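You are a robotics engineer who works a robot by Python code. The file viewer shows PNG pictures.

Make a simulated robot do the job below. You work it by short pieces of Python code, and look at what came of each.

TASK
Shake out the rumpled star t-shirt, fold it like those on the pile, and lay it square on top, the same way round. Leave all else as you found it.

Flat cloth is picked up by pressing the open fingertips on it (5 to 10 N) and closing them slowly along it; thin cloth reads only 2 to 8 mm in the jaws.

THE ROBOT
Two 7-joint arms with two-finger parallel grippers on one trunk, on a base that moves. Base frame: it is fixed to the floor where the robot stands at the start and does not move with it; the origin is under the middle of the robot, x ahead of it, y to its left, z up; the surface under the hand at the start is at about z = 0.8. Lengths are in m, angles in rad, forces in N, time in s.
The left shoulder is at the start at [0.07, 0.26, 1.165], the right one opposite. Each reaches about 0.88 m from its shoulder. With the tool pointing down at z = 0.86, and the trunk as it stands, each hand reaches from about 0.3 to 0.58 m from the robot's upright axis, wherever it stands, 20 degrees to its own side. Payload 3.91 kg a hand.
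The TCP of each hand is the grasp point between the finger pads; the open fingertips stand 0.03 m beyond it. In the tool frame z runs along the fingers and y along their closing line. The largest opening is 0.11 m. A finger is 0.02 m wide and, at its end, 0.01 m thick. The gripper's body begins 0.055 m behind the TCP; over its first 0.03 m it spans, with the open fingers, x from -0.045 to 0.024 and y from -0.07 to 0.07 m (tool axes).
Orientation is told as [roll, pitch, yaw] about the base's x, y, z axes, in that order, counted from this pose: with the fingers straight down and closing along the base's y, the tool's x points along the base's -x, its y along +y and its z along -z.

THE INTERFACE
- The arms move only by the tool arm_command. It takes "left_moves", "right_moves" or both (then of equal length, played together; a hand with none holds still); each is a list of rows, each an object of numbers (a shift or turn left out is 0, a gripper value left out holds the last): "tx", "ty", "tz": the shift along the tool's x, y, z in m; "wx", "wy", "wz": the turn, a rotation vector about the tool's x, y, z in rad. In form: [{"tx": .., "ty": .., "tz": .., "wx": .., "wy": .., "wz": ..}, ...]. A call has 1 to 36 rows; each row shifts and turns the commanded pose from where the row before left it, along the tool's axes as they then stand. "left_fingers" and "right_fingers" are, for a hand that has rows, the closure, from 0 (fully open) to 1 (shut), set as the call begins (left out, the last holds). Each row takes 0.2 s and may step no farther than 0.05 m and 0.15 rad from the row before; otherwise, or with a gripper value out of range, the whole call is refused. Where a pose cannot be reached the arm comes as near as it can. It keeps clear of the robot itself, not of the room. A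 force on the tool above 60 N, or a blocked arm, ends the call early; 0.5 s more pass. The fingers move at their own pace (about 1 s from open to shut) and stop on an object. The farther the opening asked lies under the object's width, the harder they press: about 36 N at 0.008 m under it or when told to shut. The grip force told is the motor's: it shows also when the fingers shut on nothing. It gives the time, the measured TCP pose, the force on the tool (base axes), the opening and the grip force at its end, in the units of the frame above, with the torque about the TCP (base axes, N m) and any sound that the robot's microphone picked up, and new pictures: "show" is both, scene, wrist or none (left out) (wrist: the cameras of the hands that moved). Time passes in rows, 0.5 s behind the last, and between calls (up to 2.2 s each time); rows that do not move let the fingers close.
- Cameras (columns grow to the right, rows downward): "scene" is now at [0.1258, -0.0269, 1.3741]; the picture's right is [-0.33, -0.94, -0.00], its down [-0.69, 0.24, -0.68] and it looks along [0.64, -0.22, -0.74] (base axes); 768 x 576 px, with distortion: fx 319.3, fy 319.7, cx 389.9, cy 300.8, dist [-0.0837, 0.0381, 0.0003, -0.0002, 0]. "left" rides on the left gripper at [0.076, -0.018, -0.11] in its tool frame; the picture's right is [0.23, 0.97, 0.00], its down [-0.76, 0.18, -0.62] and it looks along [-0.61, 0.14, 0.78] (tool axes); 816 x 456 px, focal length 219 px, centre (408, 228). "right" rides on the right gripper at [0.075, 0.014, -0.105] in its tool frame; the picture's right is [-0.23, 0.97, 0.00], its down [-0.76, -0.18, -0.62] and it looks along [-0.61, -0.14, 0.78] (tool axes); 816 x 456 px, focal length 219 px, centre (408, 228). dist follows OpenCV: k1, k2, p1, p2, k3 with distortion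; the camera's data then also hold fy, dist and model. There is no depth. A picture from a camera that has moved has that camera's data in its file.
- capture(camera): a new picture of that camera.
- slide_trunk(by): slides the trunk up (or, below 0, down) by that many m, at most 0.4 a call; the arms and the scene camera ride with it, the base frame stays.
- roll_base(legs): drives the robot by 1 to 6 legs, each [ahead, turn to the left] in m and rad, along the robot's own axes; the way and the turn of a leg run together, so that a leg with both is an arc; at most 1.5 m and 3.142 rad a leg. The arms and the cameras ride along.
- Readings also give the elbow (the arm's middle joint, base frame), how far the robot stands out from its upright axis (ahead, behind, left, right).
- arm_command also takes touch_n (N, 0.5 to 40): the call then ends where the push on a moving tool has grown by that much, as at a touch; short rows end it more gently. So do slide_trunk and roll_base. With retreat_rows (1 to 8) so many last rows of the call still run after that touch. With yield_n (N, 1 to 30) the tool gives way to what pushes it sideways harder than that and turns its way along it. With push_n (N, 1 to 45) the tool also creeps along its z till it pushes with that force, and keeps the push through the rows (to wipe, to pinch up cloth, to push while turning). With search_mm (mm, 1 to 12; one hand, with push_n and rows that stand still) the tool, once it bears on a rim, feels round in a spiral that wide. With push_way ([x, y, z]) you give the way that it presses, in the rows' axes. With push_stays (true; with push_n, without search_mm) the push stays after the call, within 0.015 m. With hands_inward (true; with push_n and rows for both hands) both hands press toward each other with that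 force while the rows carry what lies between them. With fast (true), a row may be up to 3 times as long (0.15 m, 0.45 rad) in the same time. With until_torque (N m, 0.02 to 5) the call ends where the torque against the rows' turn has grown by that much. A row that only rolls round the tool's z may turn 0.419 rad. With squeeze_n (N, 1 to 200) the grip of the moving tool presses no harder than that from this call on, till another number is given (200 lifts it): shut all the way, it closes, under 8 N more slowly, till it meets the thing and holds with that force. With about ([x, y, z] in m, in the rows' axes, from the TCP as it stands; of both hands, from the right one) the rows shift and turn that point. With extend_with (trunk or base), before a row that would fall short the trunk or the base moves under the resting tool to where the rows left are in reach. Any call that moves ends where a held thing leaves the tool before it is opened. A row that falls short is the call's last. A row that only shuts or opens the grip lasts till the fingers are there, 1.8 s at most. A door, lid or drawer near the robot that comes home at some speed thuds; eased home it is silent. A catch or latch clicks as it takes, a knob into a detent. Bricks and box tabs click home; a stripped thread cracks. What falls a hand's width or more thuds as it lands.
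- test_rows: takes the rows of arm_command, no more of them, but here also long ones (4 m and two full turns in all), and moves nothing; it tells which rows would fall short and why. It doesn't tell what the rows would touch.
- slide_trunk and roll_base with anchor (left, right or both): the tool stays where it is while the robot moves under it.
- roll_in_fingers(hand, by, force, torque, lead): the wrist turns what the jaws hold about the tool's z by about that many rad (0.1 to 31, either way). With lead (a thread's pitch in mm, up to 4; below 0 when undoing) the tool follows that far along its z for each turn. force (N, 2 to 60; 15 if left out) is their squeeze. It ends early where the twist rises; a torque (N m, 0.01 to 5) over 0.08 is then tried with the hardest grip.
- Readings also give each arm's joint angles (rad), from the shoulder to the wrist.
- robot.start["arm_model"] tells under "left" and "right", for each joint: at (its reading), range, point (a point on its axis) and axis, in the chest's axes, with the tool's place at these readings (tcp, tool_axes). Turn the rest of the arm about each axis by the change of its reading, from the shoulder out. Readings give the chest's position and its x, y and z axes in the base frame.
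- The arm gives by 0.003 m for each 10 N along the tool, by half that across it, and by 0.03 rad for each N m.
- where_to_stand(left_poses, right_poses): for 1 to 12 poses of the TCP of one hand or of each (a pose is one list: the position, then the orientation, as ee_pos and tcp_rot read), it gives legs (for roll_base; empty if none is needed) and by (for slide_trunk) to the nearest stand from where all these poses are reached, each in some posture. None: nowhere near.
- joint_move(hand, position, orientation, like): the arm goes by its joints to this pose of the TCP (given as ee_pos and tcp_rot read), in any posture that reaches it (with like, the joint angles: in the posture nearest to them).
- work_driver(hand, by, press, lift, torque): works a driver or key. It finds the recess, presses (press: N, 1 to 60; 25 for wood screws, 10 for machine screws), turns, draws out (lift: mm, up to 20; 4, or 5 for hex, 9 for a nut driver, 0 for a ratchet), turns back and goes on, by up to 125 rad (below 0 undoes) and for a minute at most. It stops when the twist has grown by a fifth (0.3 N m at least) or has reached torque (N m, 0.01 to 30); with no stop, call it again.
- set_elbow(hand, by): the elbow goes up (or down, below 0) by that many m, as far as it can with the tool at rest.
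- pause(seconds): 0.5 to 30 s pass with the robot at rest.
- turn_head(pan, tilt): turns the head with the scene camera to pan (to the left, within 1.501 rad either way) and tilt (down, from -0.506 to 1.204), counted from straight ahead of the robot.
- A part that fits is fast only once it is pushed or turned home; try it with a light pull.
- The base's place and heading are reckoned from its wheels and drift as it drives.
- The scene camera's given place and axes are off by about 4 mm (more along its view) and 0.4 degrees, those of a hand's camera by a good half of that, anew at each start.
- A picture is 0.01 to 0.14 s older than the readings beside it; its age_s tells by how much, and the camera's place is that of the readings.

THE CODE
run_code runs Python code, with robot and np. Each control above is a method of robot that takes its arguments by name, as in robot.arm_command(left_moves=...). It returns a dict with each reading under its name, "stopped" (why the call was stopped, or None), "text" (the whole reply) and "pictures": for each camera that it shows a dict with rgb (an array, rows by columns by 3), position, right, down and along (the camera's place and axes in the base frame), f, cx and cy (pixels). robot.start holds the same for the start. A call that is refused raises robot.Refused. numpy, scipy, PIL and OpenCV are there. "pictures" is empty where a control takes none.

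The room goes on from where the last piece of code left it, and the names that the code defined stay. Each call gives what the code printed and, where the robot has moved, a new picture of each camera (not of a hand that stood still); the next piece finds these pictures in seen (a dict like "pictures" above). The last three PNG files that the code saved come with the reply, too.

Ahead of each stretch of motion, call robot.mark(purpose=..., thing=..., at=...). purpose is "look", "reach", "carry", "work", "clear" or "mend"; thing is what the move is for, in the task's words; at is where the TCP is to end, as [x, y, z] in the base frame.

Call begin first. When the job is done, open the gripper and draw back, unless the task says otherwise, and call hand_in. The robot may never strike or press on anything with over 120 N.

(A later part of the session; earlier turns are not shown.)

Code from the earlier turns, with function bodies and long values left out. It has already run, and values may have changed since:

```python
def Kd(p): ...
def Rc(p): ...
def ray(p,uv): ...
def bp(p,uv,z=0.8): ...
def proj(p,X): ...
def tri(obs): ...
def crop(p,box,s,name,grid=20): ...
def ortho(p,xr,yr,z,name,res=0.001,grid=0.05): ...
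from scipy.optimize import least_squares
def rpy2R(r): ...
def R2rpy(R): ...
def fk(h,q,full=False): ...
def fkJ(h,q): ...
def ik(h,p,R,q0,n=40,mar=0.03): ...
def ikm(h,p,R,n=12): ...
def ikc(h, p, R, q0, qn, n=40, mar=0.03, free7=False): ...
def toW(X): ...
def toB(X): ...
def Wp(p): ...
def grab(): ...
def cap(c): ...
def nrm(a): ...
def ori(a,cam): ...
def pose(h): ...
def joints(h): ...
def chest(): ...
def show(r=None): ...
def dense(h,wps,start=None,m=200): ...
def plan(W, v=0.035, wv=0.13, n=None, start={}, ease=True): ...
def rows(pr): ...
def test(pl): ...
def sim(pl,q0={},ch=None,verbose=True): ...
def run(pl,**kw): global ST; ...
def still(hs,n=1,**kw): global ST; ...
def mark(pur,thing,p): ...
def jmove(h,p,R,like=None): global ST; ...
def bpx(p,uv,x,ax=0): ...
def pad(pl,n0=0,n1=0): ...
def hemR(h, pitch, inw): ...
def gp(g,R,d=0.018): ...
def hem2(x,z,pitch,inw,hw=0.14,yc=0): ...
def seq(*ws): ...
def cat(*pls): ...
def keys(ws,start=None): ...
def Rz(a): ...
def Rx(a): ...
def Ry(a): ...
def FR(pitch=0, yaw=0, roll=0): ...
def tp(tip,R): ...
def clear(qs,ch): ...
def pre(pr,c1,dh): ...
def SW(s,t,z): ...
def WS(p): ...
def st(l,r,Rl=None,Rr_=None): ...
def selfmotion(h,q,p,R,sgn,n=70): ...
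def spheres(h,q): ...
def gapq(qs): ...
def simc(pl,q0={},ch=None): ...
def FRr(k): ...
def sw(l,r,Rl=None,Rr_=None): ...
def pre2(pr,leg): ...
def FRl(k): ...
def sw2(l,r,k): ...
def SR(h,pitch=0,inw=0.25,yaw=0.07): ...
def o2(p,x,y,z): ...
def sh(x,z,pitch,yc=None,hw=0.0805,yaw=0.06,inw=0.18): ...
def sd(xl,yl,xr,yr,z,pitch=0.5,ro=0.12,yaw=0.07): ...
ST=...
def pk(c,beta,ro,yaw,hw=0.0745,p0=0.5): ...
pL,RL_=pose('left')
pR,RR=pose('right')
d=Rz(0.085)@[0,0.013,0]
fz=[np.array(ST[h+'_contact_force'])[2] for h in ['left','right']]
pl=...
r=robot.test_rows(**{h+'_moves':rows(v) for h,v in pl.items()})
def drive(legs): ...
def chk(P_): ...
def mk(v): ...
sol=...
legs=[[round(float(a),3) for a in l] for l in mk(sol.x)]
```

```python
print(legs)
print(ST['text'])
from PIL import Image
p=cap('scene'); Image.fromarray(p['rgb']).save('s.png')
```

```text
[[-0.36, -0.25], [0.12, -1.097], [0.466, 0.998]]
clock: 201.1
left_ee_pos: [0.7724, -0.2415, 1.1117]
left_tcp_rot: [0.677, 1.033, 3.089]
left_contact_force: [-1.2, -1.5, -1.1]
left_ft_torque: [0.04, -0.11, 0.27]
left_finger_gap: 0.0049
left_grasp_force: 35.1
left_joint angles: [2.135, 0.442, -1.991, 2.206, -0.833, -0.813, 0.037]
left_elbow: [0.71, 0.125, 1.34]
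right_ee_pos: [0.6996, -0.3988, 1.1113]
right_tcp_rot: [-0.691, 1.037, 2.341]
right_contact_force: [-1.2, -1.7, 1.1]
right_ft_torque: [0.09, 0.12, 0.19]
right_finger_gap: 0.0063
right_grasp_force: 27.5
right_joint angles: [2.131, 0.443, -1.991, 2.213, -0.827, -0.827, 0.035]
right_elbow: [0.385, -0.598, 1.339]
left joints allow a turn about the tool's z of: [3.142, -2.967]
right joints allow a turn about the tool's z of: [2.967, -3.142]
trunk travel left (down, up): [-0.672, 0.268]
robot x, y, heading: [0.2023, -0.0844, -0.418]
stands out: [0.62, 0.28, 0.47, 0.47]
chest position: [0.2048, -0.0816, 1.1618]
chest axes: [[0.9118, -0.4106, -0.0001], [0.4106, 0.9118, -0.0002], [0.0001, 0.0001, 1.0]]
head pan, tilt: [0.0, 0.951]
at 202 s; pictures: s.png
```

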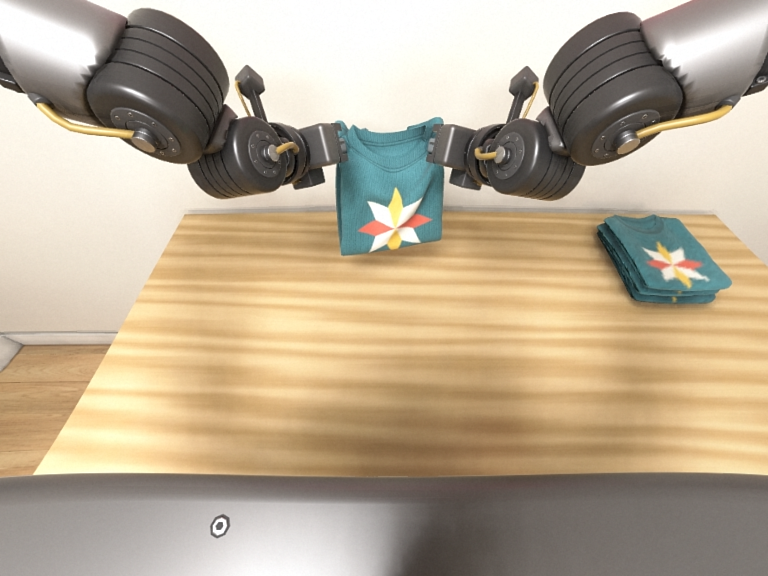

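```python
P_=drive(legs);print(P_[39],P_[79],P_[-1])
mark('carry','star t-shirt',(0.733,-0.589,1.11))
ST=robot.roll_base(legs=legs);show();print(ST['text'])
```

```text
[-0.215  0.037 -0.251] [-0.135 -0.044 -1.348] [ 0.16 -0.38 -0.35]
t 210.2 stopped None
left [ 0.727 -0.501  1.112] z [ 0.681 -0.616 -0.397] cam [0.509 0.008 0.861] F [-1.192 -1.741 -0.9  ] gap 0.0044 35.9 q [ 2.131  0.442 -1.988  2.206 -0.838 -0.819  0.038]
right [ 0.666 -0.663  1.111] z [ 0.919  0.032 -0.392] cam [ 0.379 -0.338  0.861] F [-1.123 -1.162  1.3  ] gap 0.0059 26.2 q [ 2.126  0.447 -1.986  2.213 -0.827 -0.827  0.026]
chest [ 0.151 -0.38   1.162]
clock: 210.2
left_ee_pos: [0.5375, -0.7715, 1.112]
left_tcp_rot: [0.677, 1.037, 2.735]
left_contact_force: [-1.8, -1.1, -0.9]
left_ft_torque: [-0.01, -0.14, 0.16]
left_finger_gap: 0.0044
left_grasp_force: 35.9
left_joint angles: [2.131, 0.442, -1.988, 2.206, -0.838, -0.819, 0.038]
left_elbow: [0.608, -0.406, 1.34]
right_ee_pos: [0.4154, -0.8942, 1.1109]
right_tcp_rot: [-0.689, 1.038, 1.991]
right_contact_force: [-1.5, -0.6, 1.3]
right_ft_torque: [0.14, 0.11, 0.09]
right_finger_gap: 0.0059
right_grasp_force: 26.2
right_joint angles: [2.126, 0.447, -1.986, 2.213, -0.827, -0.827, 0.026]
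right_elbow: [0.0511, -0.973, 1.337]
trunk travel left (down, up): [-0.672, 0.268]
robot x, y, heading: [0.062, -0.4261, -0.783]
stands out: [0.62, 0.28, 0.47, 0.47]
chest position: [0.0609, -0.4249, 1.1618]
chest axes: [[0.7135, -0.7007, 0.0002], [0.7007, 0.7135, 0.0004], [-0.0004, -0.0001, 1.0]]
head pan, tilt: [0.0, 0.951]
at 210 s; pictures: scene, right, left
```

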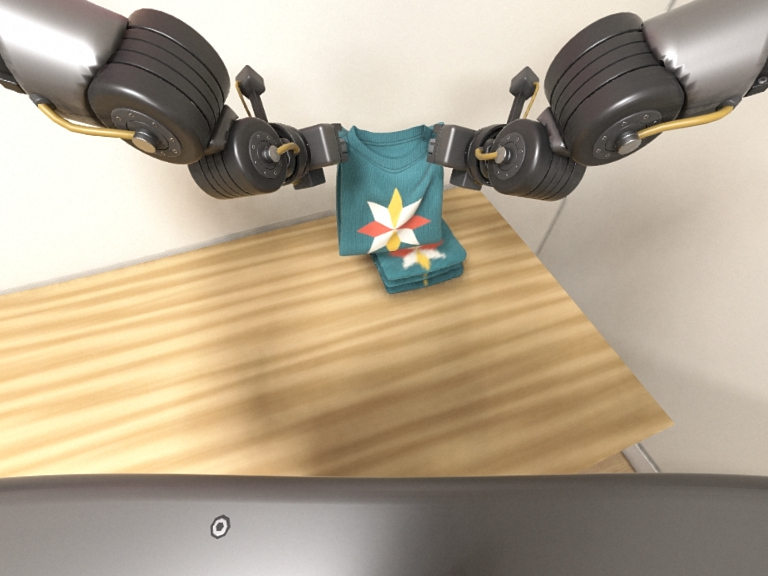

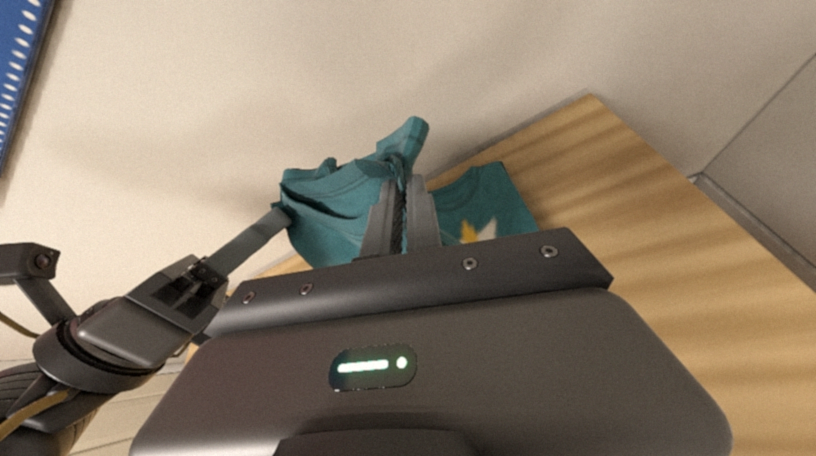

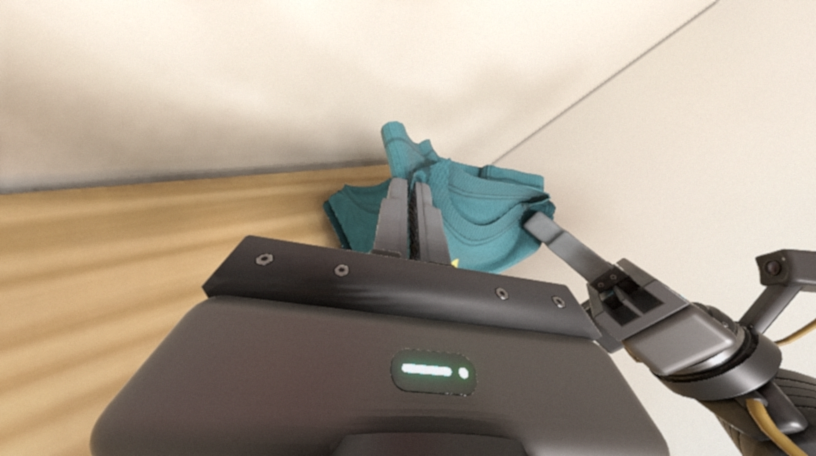

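```python
A=grab(); PS0=p
i1=ortho(A['scene'],(0.6,1.0),(-0.95,-0.45),0.853,None,res=0.0008)
i2=ortho(A['right'],(0.6,1.0),(-0.95,-0.45),0.853,None,res=0.0008)
i3=ortho(A['left'],(0.6,1.0),(-0.95,-0.45),0.853,None,res=0.0008)
i0=ortho(PS0,(0.6,1.0),(-0.95,-0.45),0.853,None,res=0.0008)
Image.fromarray(np.vstack([np.hstack([i0,i1]),np.hstack([i3,i2])])).save('a.png')
ortho(A['scene'],(0.15,1.05),(-1.0,0.0),0.80,'b.png',res=0.001)
crop(A['scene'],(320,110,500,310),5,'c.png');
```

```text
at 210 s; pictures: a.png, b.png, c.png
```

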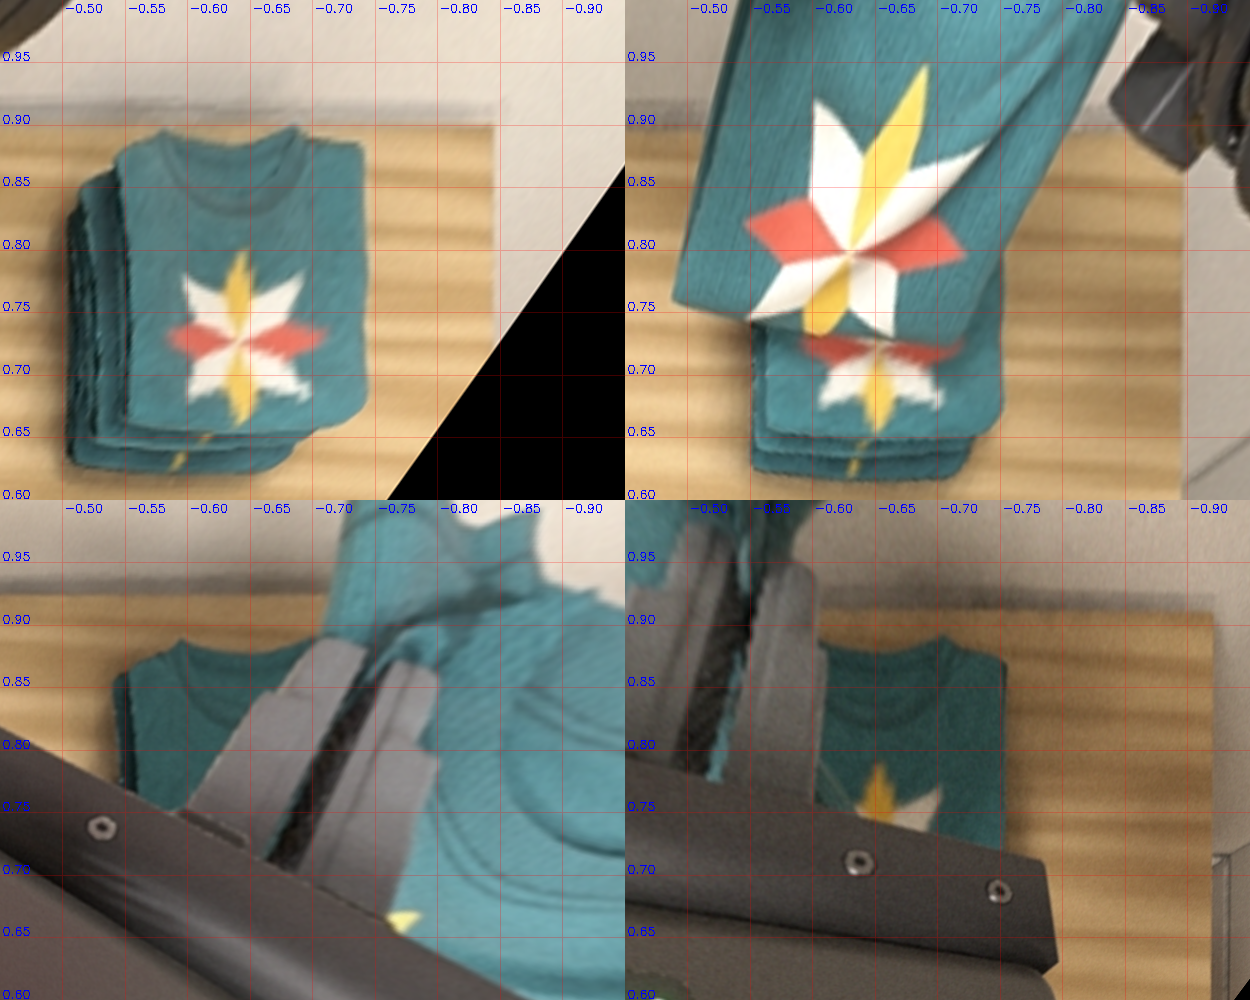

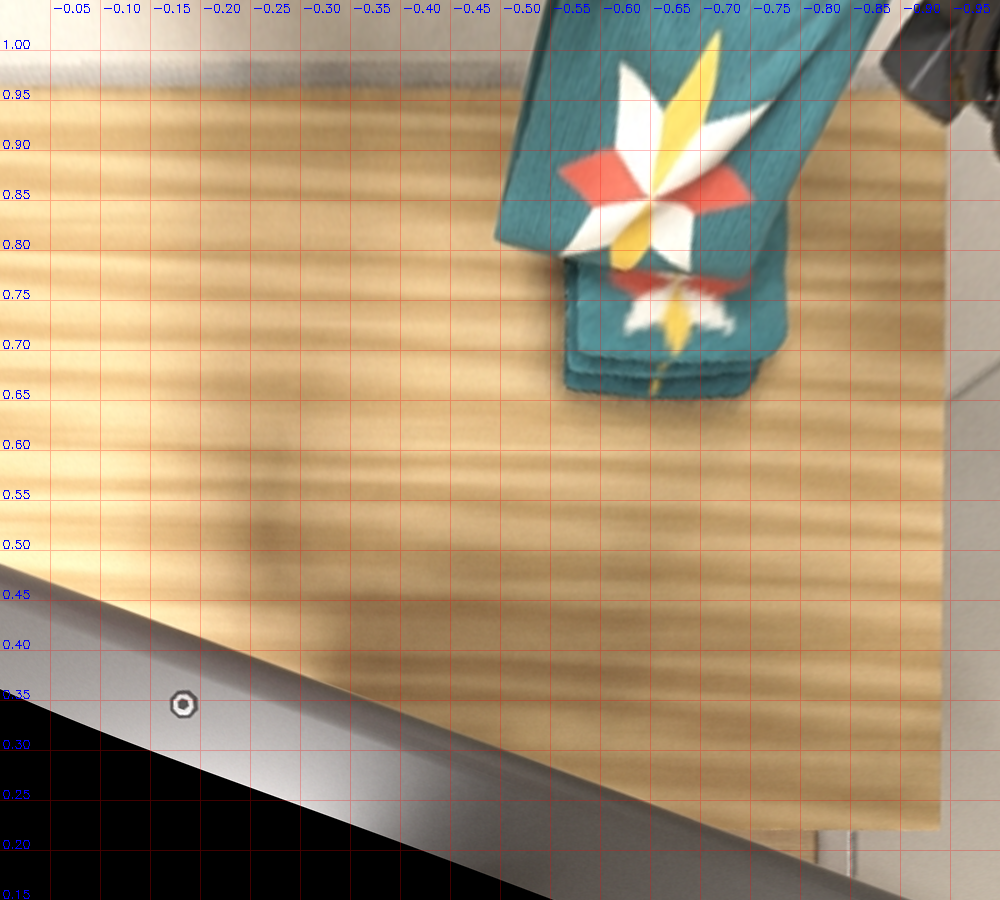

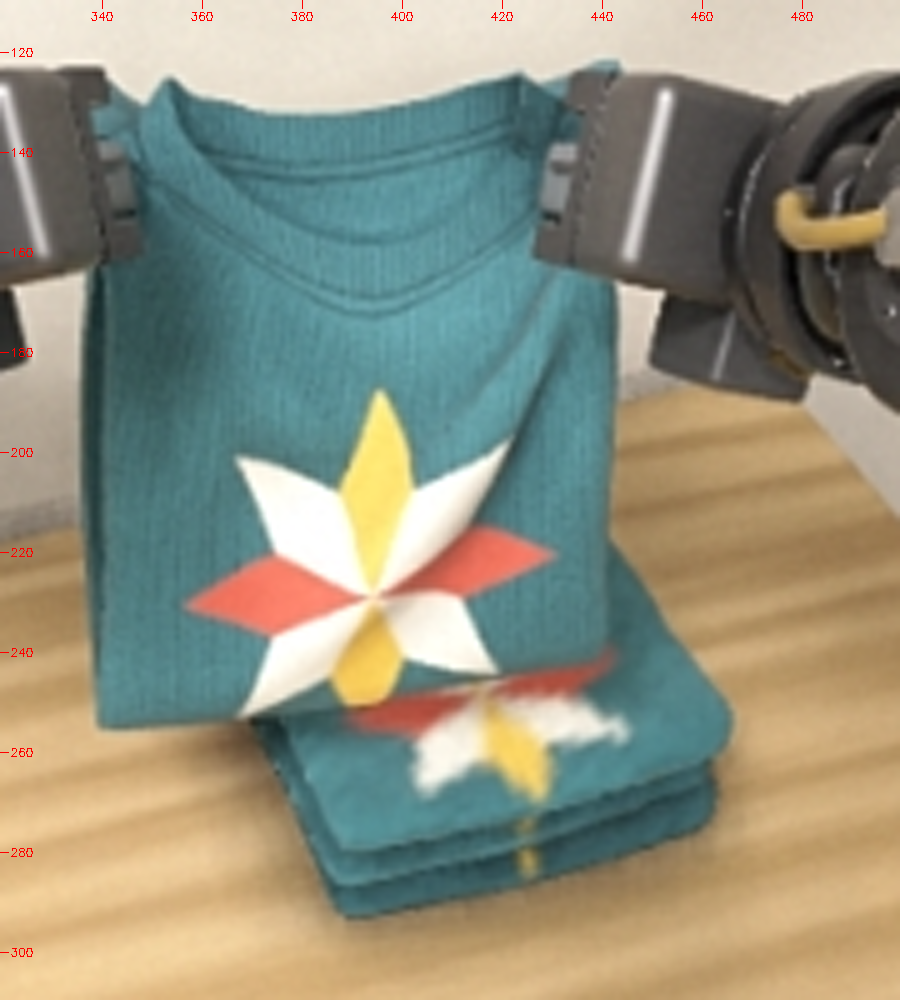

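```python
s=A['scene'];c,cR=chest()
o=np.array(s['position']);print(o)
rr=ray(s,[(340,255),(440,240),(394,229)])
for z in [0.90,0.91,0.92,0.93]:
    P=bp(s,[(339,255),(440,240),(394,229)],z);print(z,((P-c)@cR).round(3).tolist(),np.linalg.norm(P[0]-P[1]).round(3))
for h in ['left','right']:
    p_,R_=pose(h);print(h,((p_+0.03*R_[:,2]-c)@cR).round(3))
print(np.arctan2(cR[1,0],cR[0,0]))
Y=-0.654
W_=seq(pk((0.675,Y,1.08),0.55,0.4,0,hw=0.076))
pl=plan(W_,v=0.02,wv=0.07);print(len(pl['left'][0]))
q=simc(pl)
r=robot.test_rows(**{h+'_moves':rows(v) for h,v in pl.items()});print(r['text'])
W2=seq(pk((0.675,Y,1.08),0.55,0.4,0,hw=0.076),pk((0.72,Y,1.01),0.42,0.4,0,hw=0.076),pk((0.79,Y,0.94),0.18,0.4,0,hw=0.076),pk((0.83,Y,0.87),0,0.4,0,hw=0.076))
pl2=plan(W2);q=simc(pl2);print(q)
r=robot.test_rows(**{h+'_moves':rows(v) for h,v in pl2.items()});print(r['text'])
```

```text
[ 0.267 -0.422  1.362]
0.9 [[0.564, 0.101, -0.262], [0.607, -0.103, -0.262], [0.64, -0.009, -0.262]] 0.209
0.91 [[0.555, 0.099, -0.252], [0.596, -0.101, -0.252], [0.629, -0.008, -0.252]] 0.205
0.92 [[0.545, 0.097, -0.242], [0.586, -0.099, -0.242], [0.618, -0.008, -0.242]] 0.2
0.93 [[0.536, 0.095, -0.232], [0.575, -0.097, -0.232], [0.606, -0.008, -0.232]] 0.195
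left [ 0.608  0.076 -0.062]
right [ 0.607 -0.076 -0.063]
-0.3543473999155012
8
err 0.0 gap [0.07 0.07 0.07 0.07 0.07 0.07 0.07 0.07]
every row is in reach
err 0.0 gap [0.07 0.07 0.07 0.07 0.07 0.07 0.07 0.07 0.07 0.07 0.07 0.07 0.07]
{'left': array([ 1.588,  0.205, -1.776,  1.376, -0.966, -0.433, -0.019]), 'right': array([ 1.493,  0.265, -1.596,  0.858, -0.896,  0.198, -1.176])}
every row is in reach
at 211 s; pictures: scene
```

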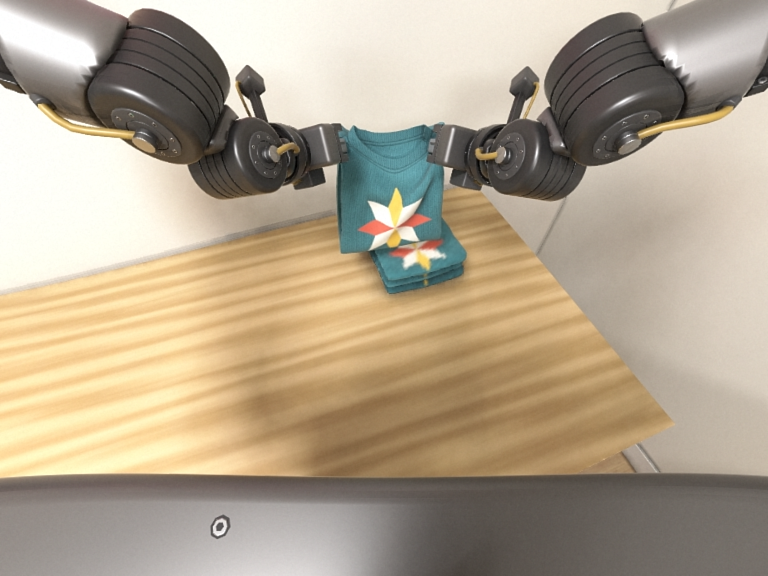

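```python
def go(pl,**kw):
    r=robot.test_rows(**{h+'_moves':rows(v) for h,v in pl.items()})
    if 'every row' in r['text']: return run(pl,**kw)
    print(r['text'])
mark('carry','star t-shirt',(0.83,Y,0.89))
go(plan(seq(pk((0.68,Y,1.06),0.55,0.4,0,hw=0.076)),v=0.02,wv=0.07))
A=grab() if False else {k:cap(k) for k in ['scene','left','right']}
crop(A['scene'],(330,120,530,320),5,'c.png');
```

```text
t 212.4 stopped None
left [ 0.655 -0.568  1.073] z [ 0.83  -0.344 -0.439] cam [0.519 0.188 0.834] F [-0.544 -1.231 -0.7  ] gap 0.0042 36.0 q [ 2.313 -0.295 -2.138  2.094 -1.335 -0.559  1.216]
right [ 0.655 -0.74   1.073] z [ 0.833  0.339 -0.437] cam [ 0.515 -0.187  0.837] F [-1.113 -0.938  0.8  ] gap 0.0059 26.2 q [ 1.895  0.888 -1.932  2.093 -0.339 -0.332 -0.88 ]
chest [ 0.151 -0.38   1.162]
["left joints allow a turn about the tool's z of: [0.175, -1.745]", "right joints allow a turn about the tool's z of: [3.84, -2.094]"]
at 213 s; pictures: scene, right, left, c.png
```

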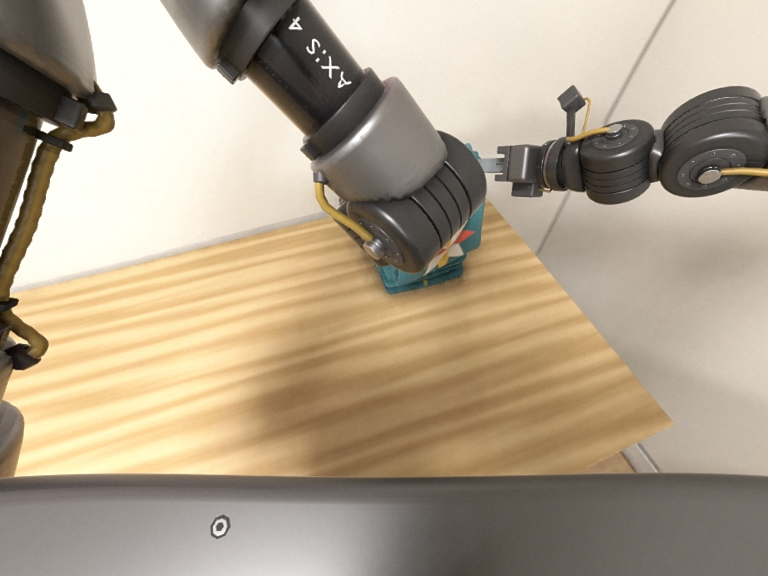

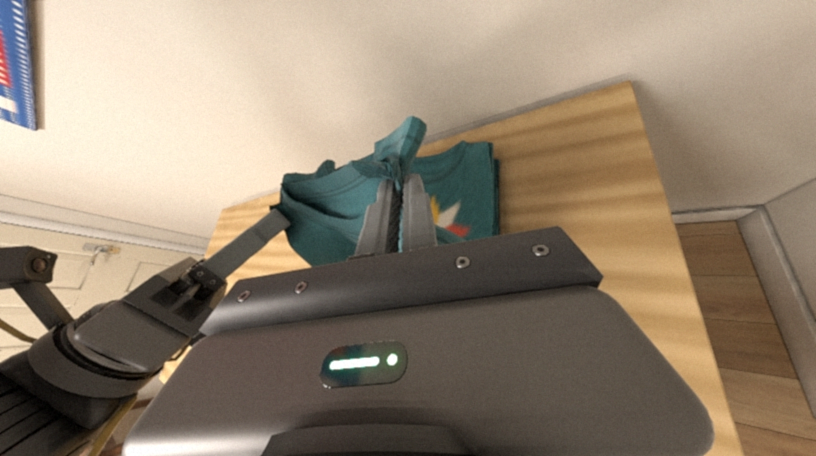

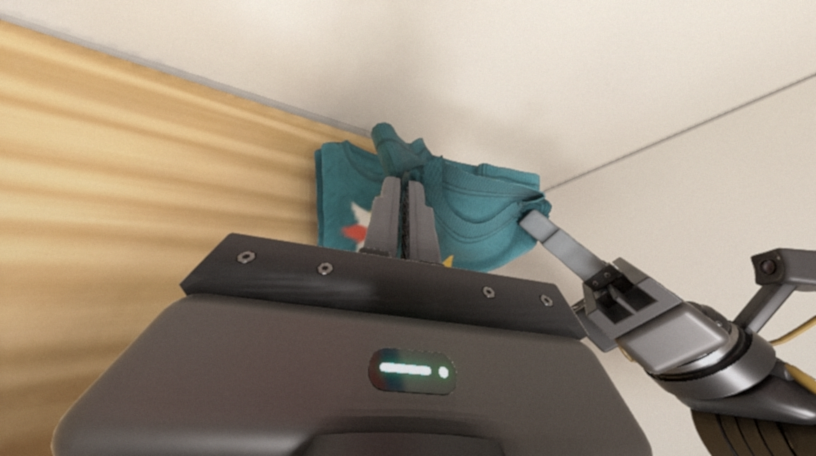

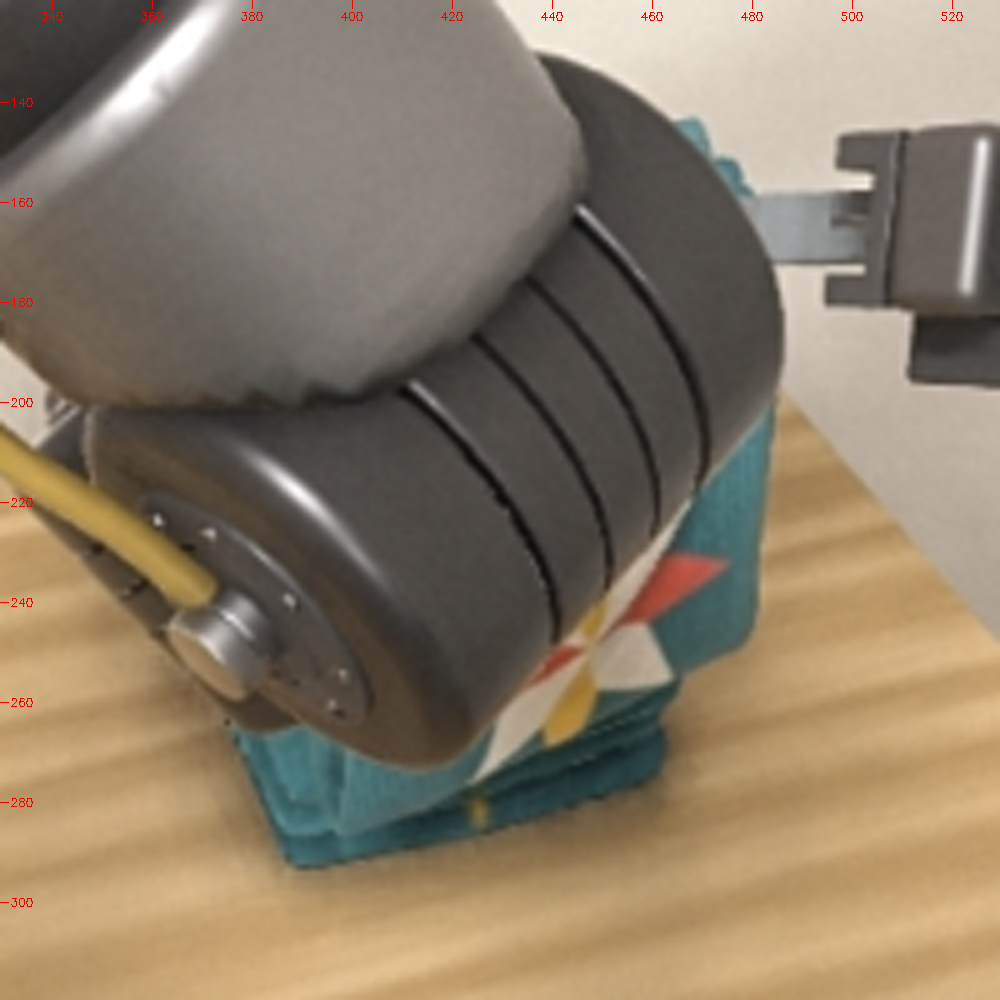

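```python
def rel(p,c0,yaw):
    Rm=Rz(yaw).T
    q=dict(p);q['position']=Rm@(np.array(p['position'])-c0)
    for k in ['right','down','along']: q[k]=Rm@np.array(p[k])
    return q
c1=c+cR@np.array([0.6075,0,-0.0625])
tl=[pose(h)[0]+0.03*pose(h)[1][:,2] for h in ['left','right']];c2=(tl[0]+tl[1])/2;print(c1,c2)
s1=rel(s,c1,-0.3543);s2=rel(A['scene'],c2,0)
for a,b in [((340,253),(398,287)),((440,239),(480,247)),((394,228),(447,250)),((430,220),(475,233)),((368,251),(424,276)),((419,243),(464,255))]:
    X,e=tri([(s1,a),(s2,b)]);print(X,X+c2,e)
i2=ortho(A['right'],(0.6,1.0),(-0.9,-0.45),0.853,None,res=0.0007)
i3=ortho(A['left'],(0.6,1.0),(-0.9,-0.45),0.853,None,res=0.0007)
Image.fromarray(np.hstack([i3,i2])).save('a.png')
```

```text
[ 0.721 -0.591  1.099] [ 0.68  -0.654  1.06 ]
[-0.078  0.092 -0.16 ] [ 0.602 -0.562  0.9  ] [array([-0.3,  0.8]), array([ 0. , -0.9])]
[-0.053 -0.092 -0.147] [ 0.627 -0.746  0.913] [array([ 0.1, -0.3]), array([-0. ,  0.3])]
[-0.066 -0.006 -0.11 ] [ 0.613 -0.66   0.949] [array([-0.2,  0.6]), array([ 0.1, -0.6])]
[-0.054 -0.069 -0.101] [ 0.626 -0.723  0.958] [array([ 0.1, -0.2]), array([-0. ,  0.2])]
[-0.077  0.04  -0.154] [ 0.603 -0.614  0.906] [array([-0., -0.]), array([-0. ,  0.1])]
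[-0.059 -0.053 -0.15 ] [ 0.621 -0.707  0.909] [array([ 0.2, -0.5]), array([-0.1,  0.5])]
at 213 s; pictures: a.png
```

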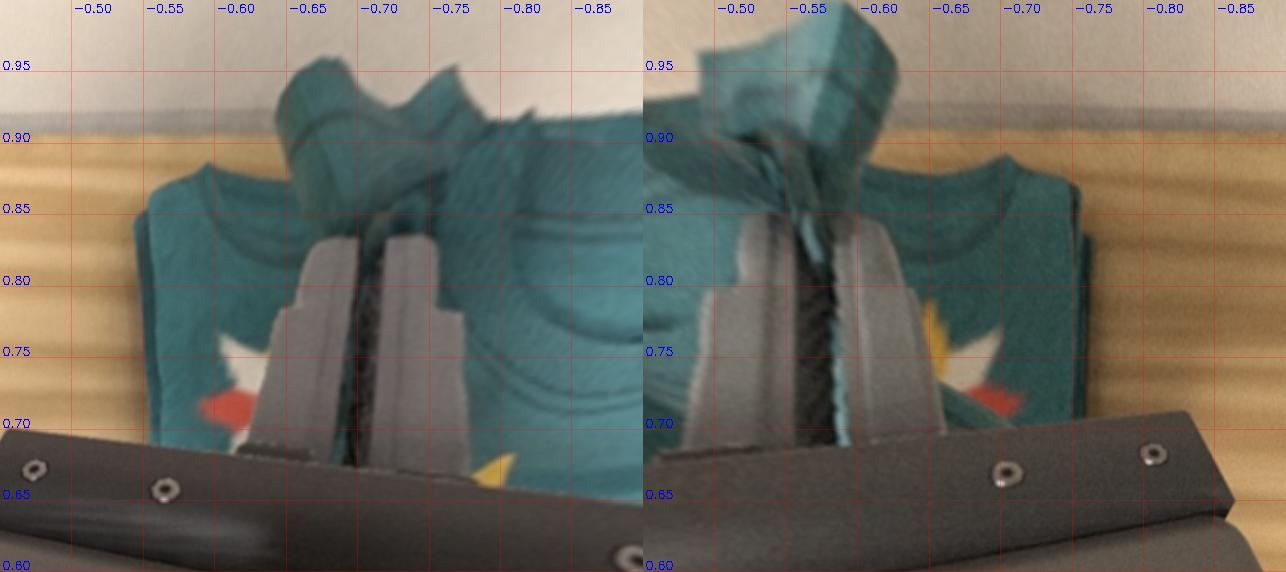

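```python
hw=0.076
mark('carry','star t-shirt',(0.80,Y,0.91))
go(plan(seq(pk((0.703,Y,1.02),0.46,0.4,0,hw),pk((0.757,Y,0.982),0.33,0.4,0,hw),pk((0.798,Y,0.93),0.15,0.4,0,hw),pk((0.815,Y,0.89),0.03,0.4,0,hw)),v=0.02,wv=0.07))
A={k:cap(k) for k in ['scene','left','right']}
crop(A['scene'],(330,140,530,320),5,'c.png');
Image.fromarray(np.hstack([ortho(A[k],(0.58,0.95),(-0.82,-0.48),0.872,None,res=0.0007) for k in ['left','scene','right']])).save('a.png')
```

```text
t 216.0 stopped None
left [ 0.801 -0.567  0.914] z [ 0.507 -0.344 -0.79 ] cam [0.862 0.186 0.472] F [-1.063 -0.806 -0.6  ] gap 0.0042 36.0 q [ 1.843  0.108 -2.185  1.517 -0.745 -0.311  0.288]
right [ 0.8   -0.739  0.914] z [ 0.502  0.338 -0.796] cam [ 0.865 -0.188  0.466] F [-0.698 -0.642  0.7  ] gap 0.0059 25.6 q [ 1.684  0.333 -2.026  1.138 -0.553  0.286 -0.806]
chest [ 0.151 -0.379  1.162]
["left joints allow a turn about the tool's z of: [3.491, -3.316]", "right joints allow a turn about the tool's z of: [6.283, -2.443]"]
at 216 s; pictures: scene, right, left, c.png, a.png
```

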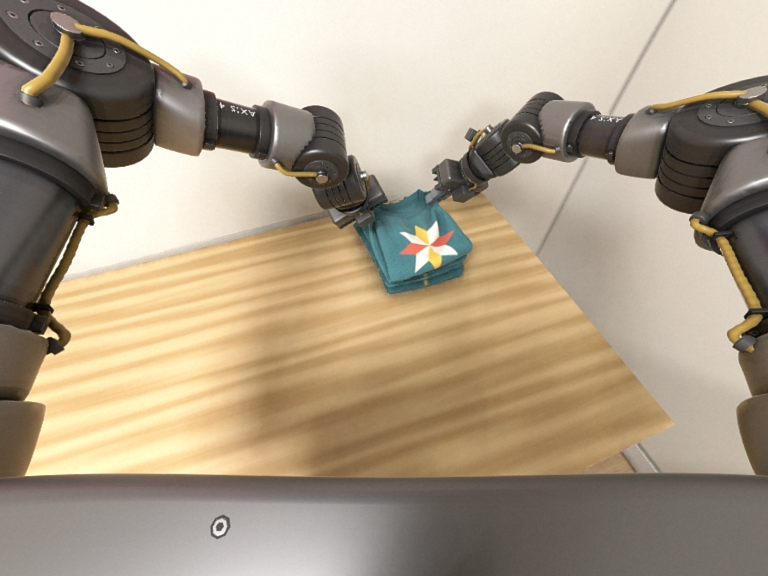

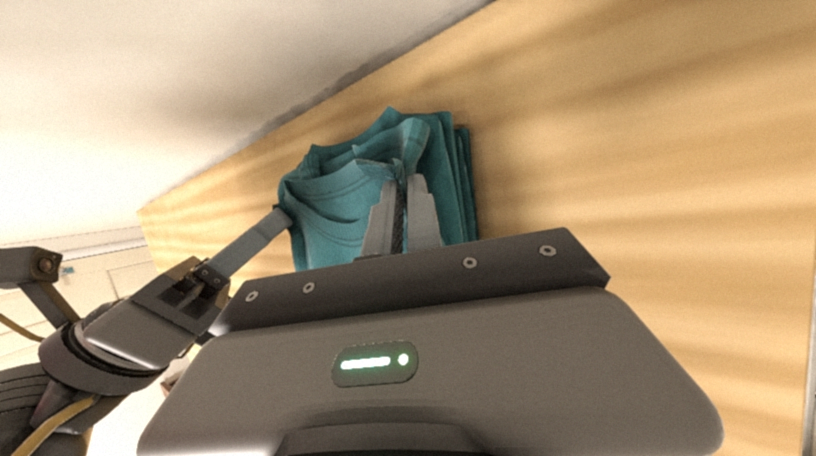

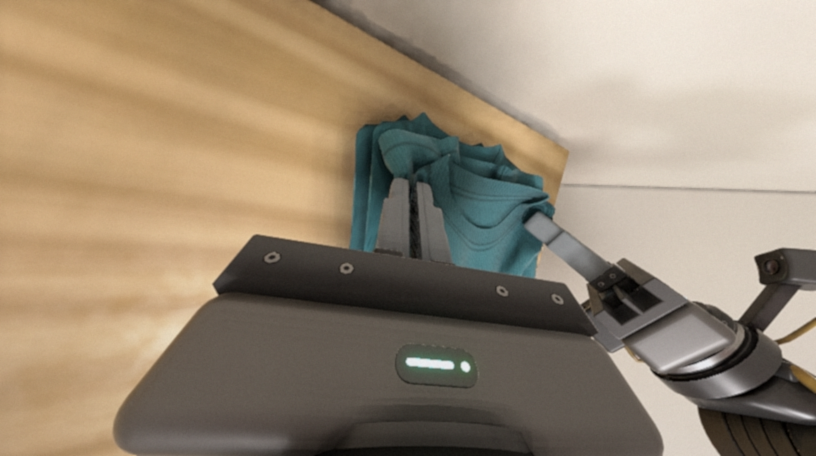

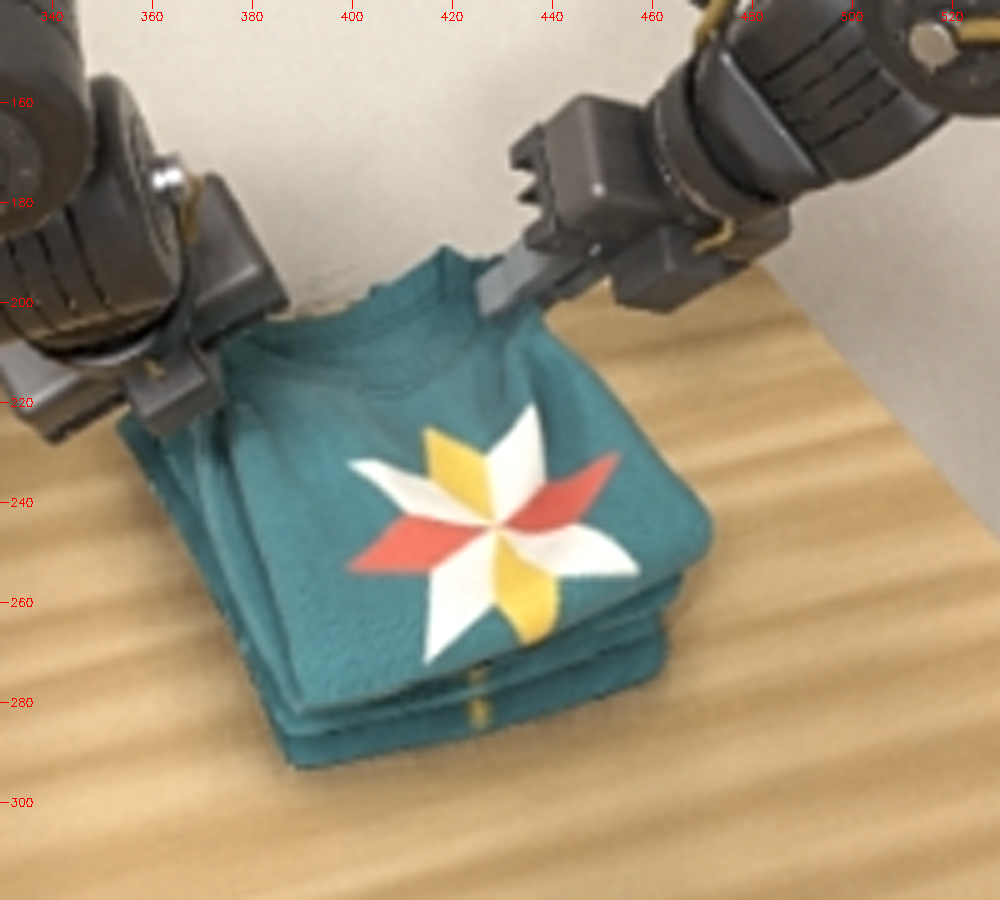

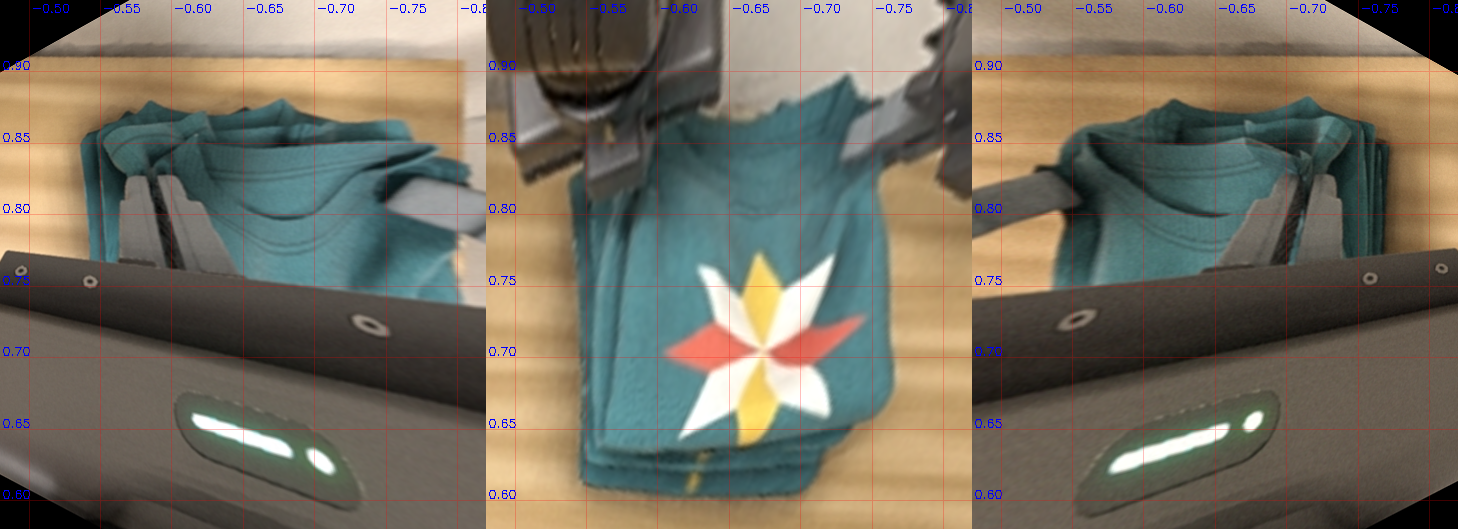

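```python
mark('carry','star t-shirt',(0.813,-0.652,0.894))
go(plan(seq(pk((0.826,-0.652,0.884),0.01,0.4,-0.04,hw),pk((0.828,-0.652,0.870),0.0,0.4,-0.045,hw+0.001)),v=0.007,wv=0.03))
A={k:cap(k) for k in ['scene','left','right']}
crop(A['scene'],(330,140,530,320),5,'c.png');
Image.fromarray(np.hstack([ortho(A[k],(0.58,0.95),(-0.82,-0.48),0.868,None,res=0.0007) for k in ['left','scene','right']])).save('a.png')
Image.fromarray(np.hstack([crop(A['left'],(320,80,580,290),3,'t.png'),crop(A['right'],(250,80,510,290),3,'t.png')])).save('t.png')
```

```text
t 217.6 stopped None
left [ 0.816 -0.564  0.899] z [ 0.467 -0.361 -0.807] cam [0.883 0.149 0.445] F [-2.13  -0.627  7.5  ] gap 0.0044 35.4 q [ 1.78   0.143 -2.15   1.431 -0.714 -0.257  0.148]
right [ 0.809 -0.74   0.899] z [ 0.497  0.33  -0.803] cam [ 0.867 -0.228  0.443] F [-1.525 -2.219  7.4  ] gap 0.0061 26.5 q [ 1.646  0.288 -2.028  1.045 -0.557  0.312 -0.789]
chest [ 0.149 -0.379  1.162]
["left joints allow a turn about the tool's z of: [3.316, -6.283]", "right joints allow a turn about the tool's z of: [6.283, -2.618]"]
at 218 s; pictures: scene, right, left, c.png, a.png, t.png
```

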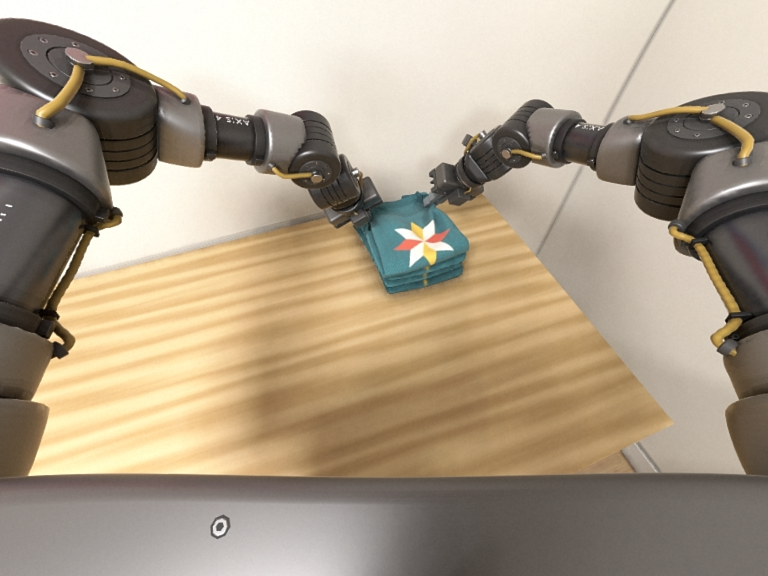

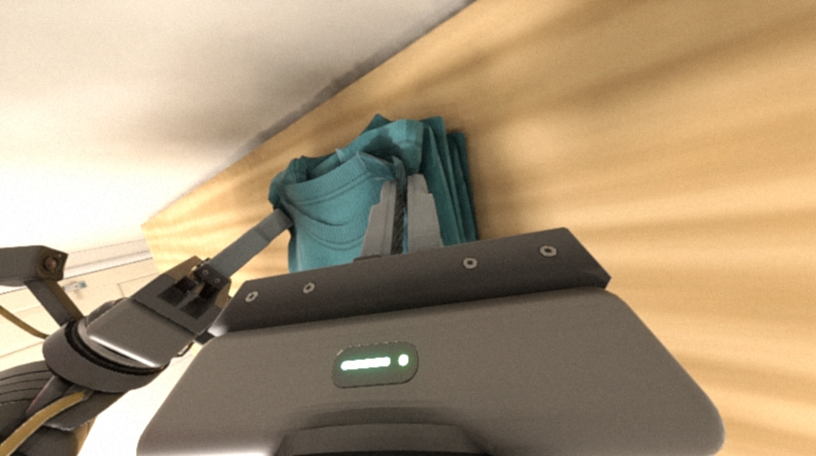

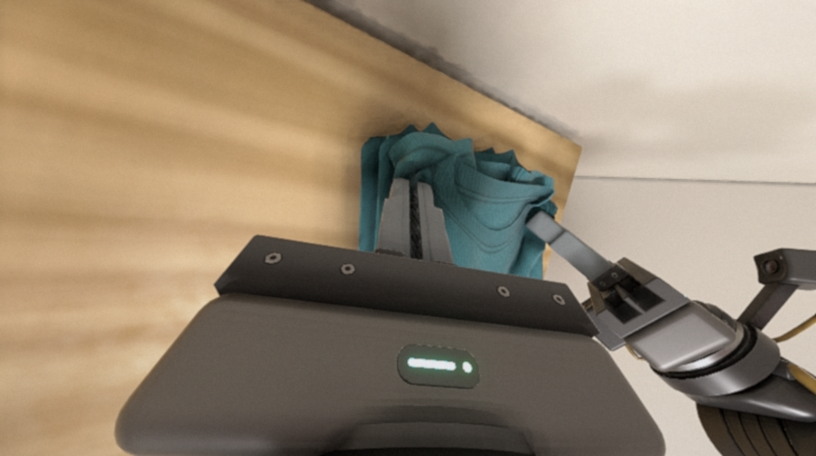

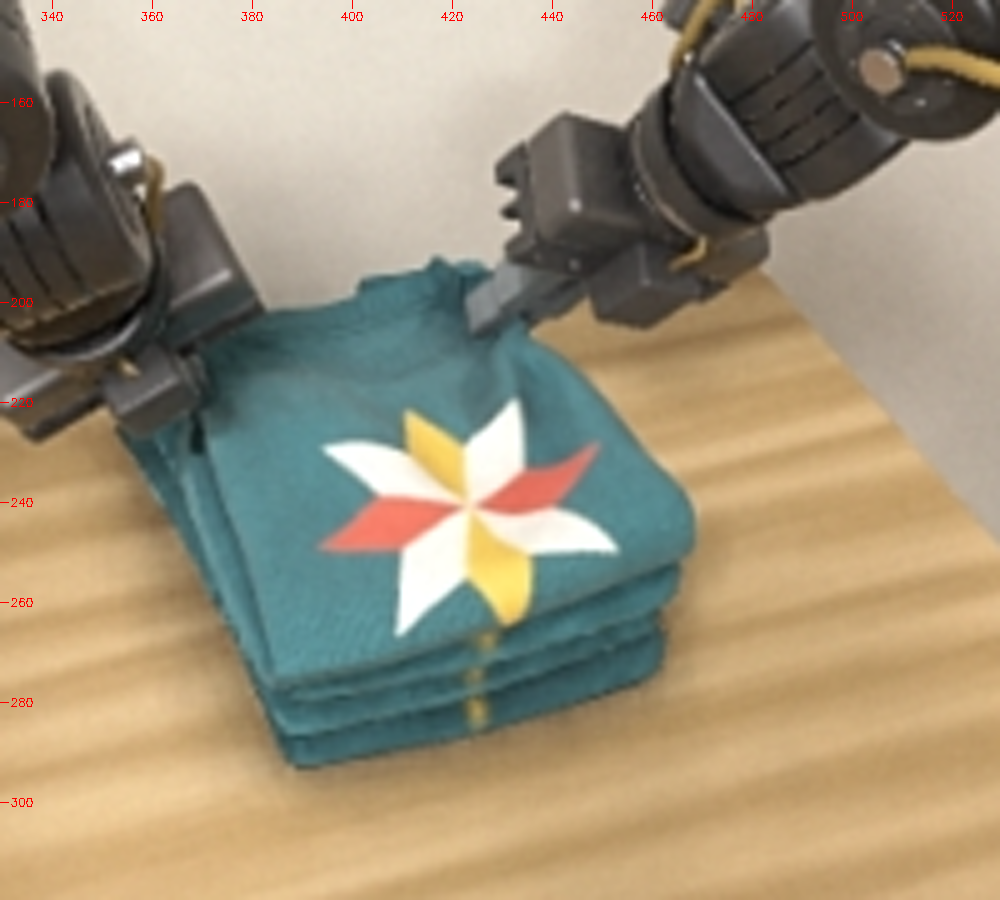

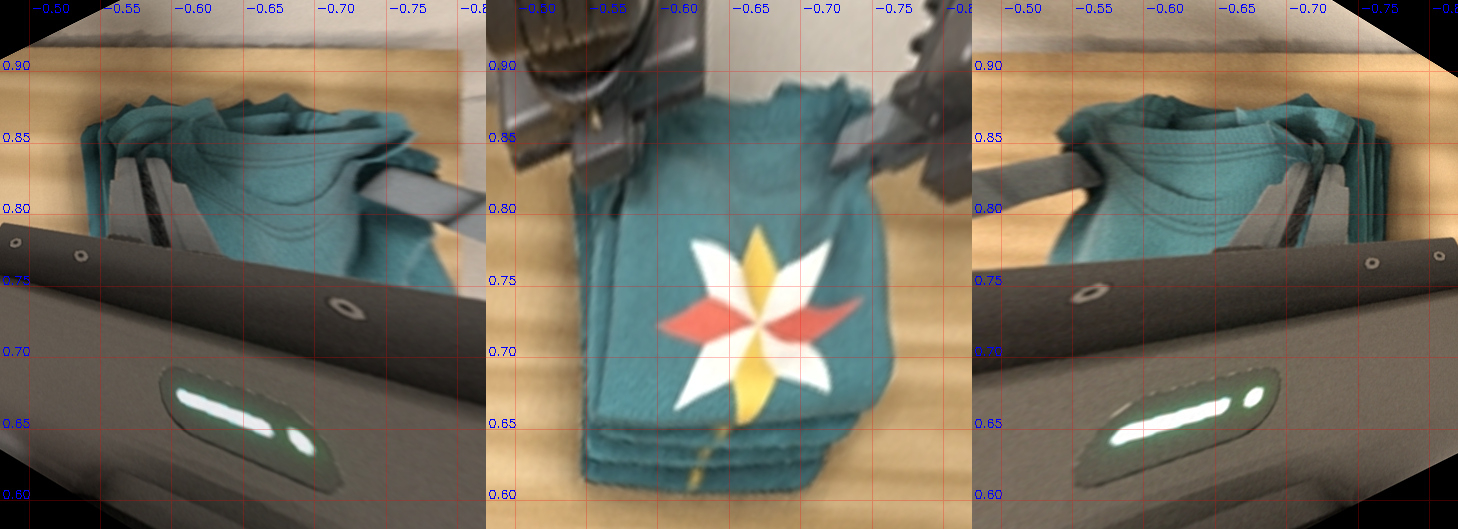

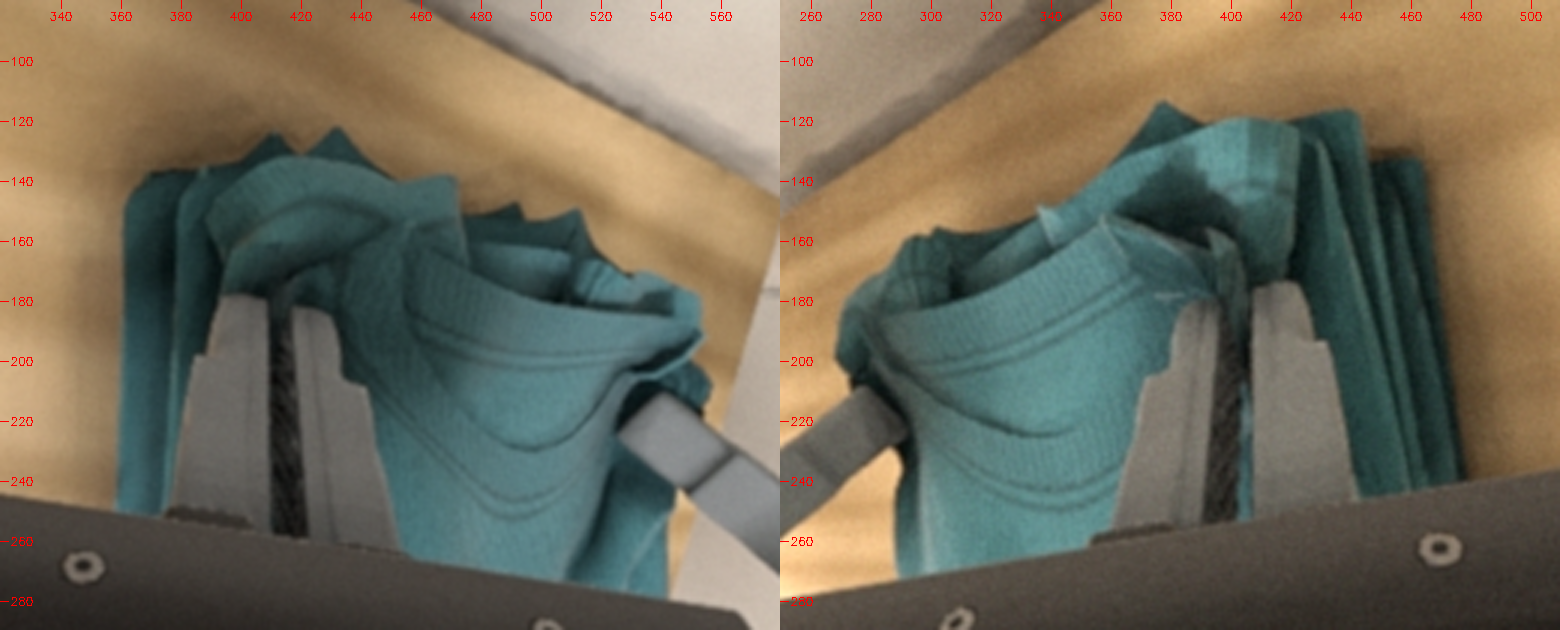

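```python
mark('clear','star t-shirt',(0.813,-0.652,0.905))
pl=plan(seq(pk((0.828,-0.652,0.879),0.0,0.36,-0.045,hw+0.005)),n=4)
# rows count from the commanded pose, which lies about 4 mm under the measured one
go(pl,left_fingers=0.7,right_fingers=0.7)
A={k:cap(k) for k in ['scene','left','right']}
crop(A['scene'],(330,140,530,320),5,'c.png');
Image.fromarray(np.hstack([crop(A['left'],(320,80,580,290),3,'t.png'),crop(A['right'],(250,80,510,290),3,'t.png')])).save('t.png')
```

```text
t 220.2 stopped None
left [ 0.819 -0.561  0.9  ] z [ 0.455 -0.329 -0.827] cam [0.89  0.128 0.439] F [-0.94 -1.08 -0.6 ] gap 0.0333 0.0 q [ 1.792  0.129 -2.154  1.41  -0.752 -0.215  0.143]
right [ 0.81  -0.741  0.899] z [ 0.488  0.287 -0.824] cam [ 0.872 -0.203  0.446] F [-0.748 -0.774  0.8  ] gap 0.0329 0.0 q [ 1.665  0.272 -2.047  1.051 -0.585  0.288 -0.794]
chest [ 0.151 -0.38   1.162]
["left joints allow a turn about the tool's z of: [3.316, -6.283]", "right joints allow a turn about the tool's z of: [6.283, -2.618]"]
at 220 s; pictures: scene, right, left, c.png, t.png
```

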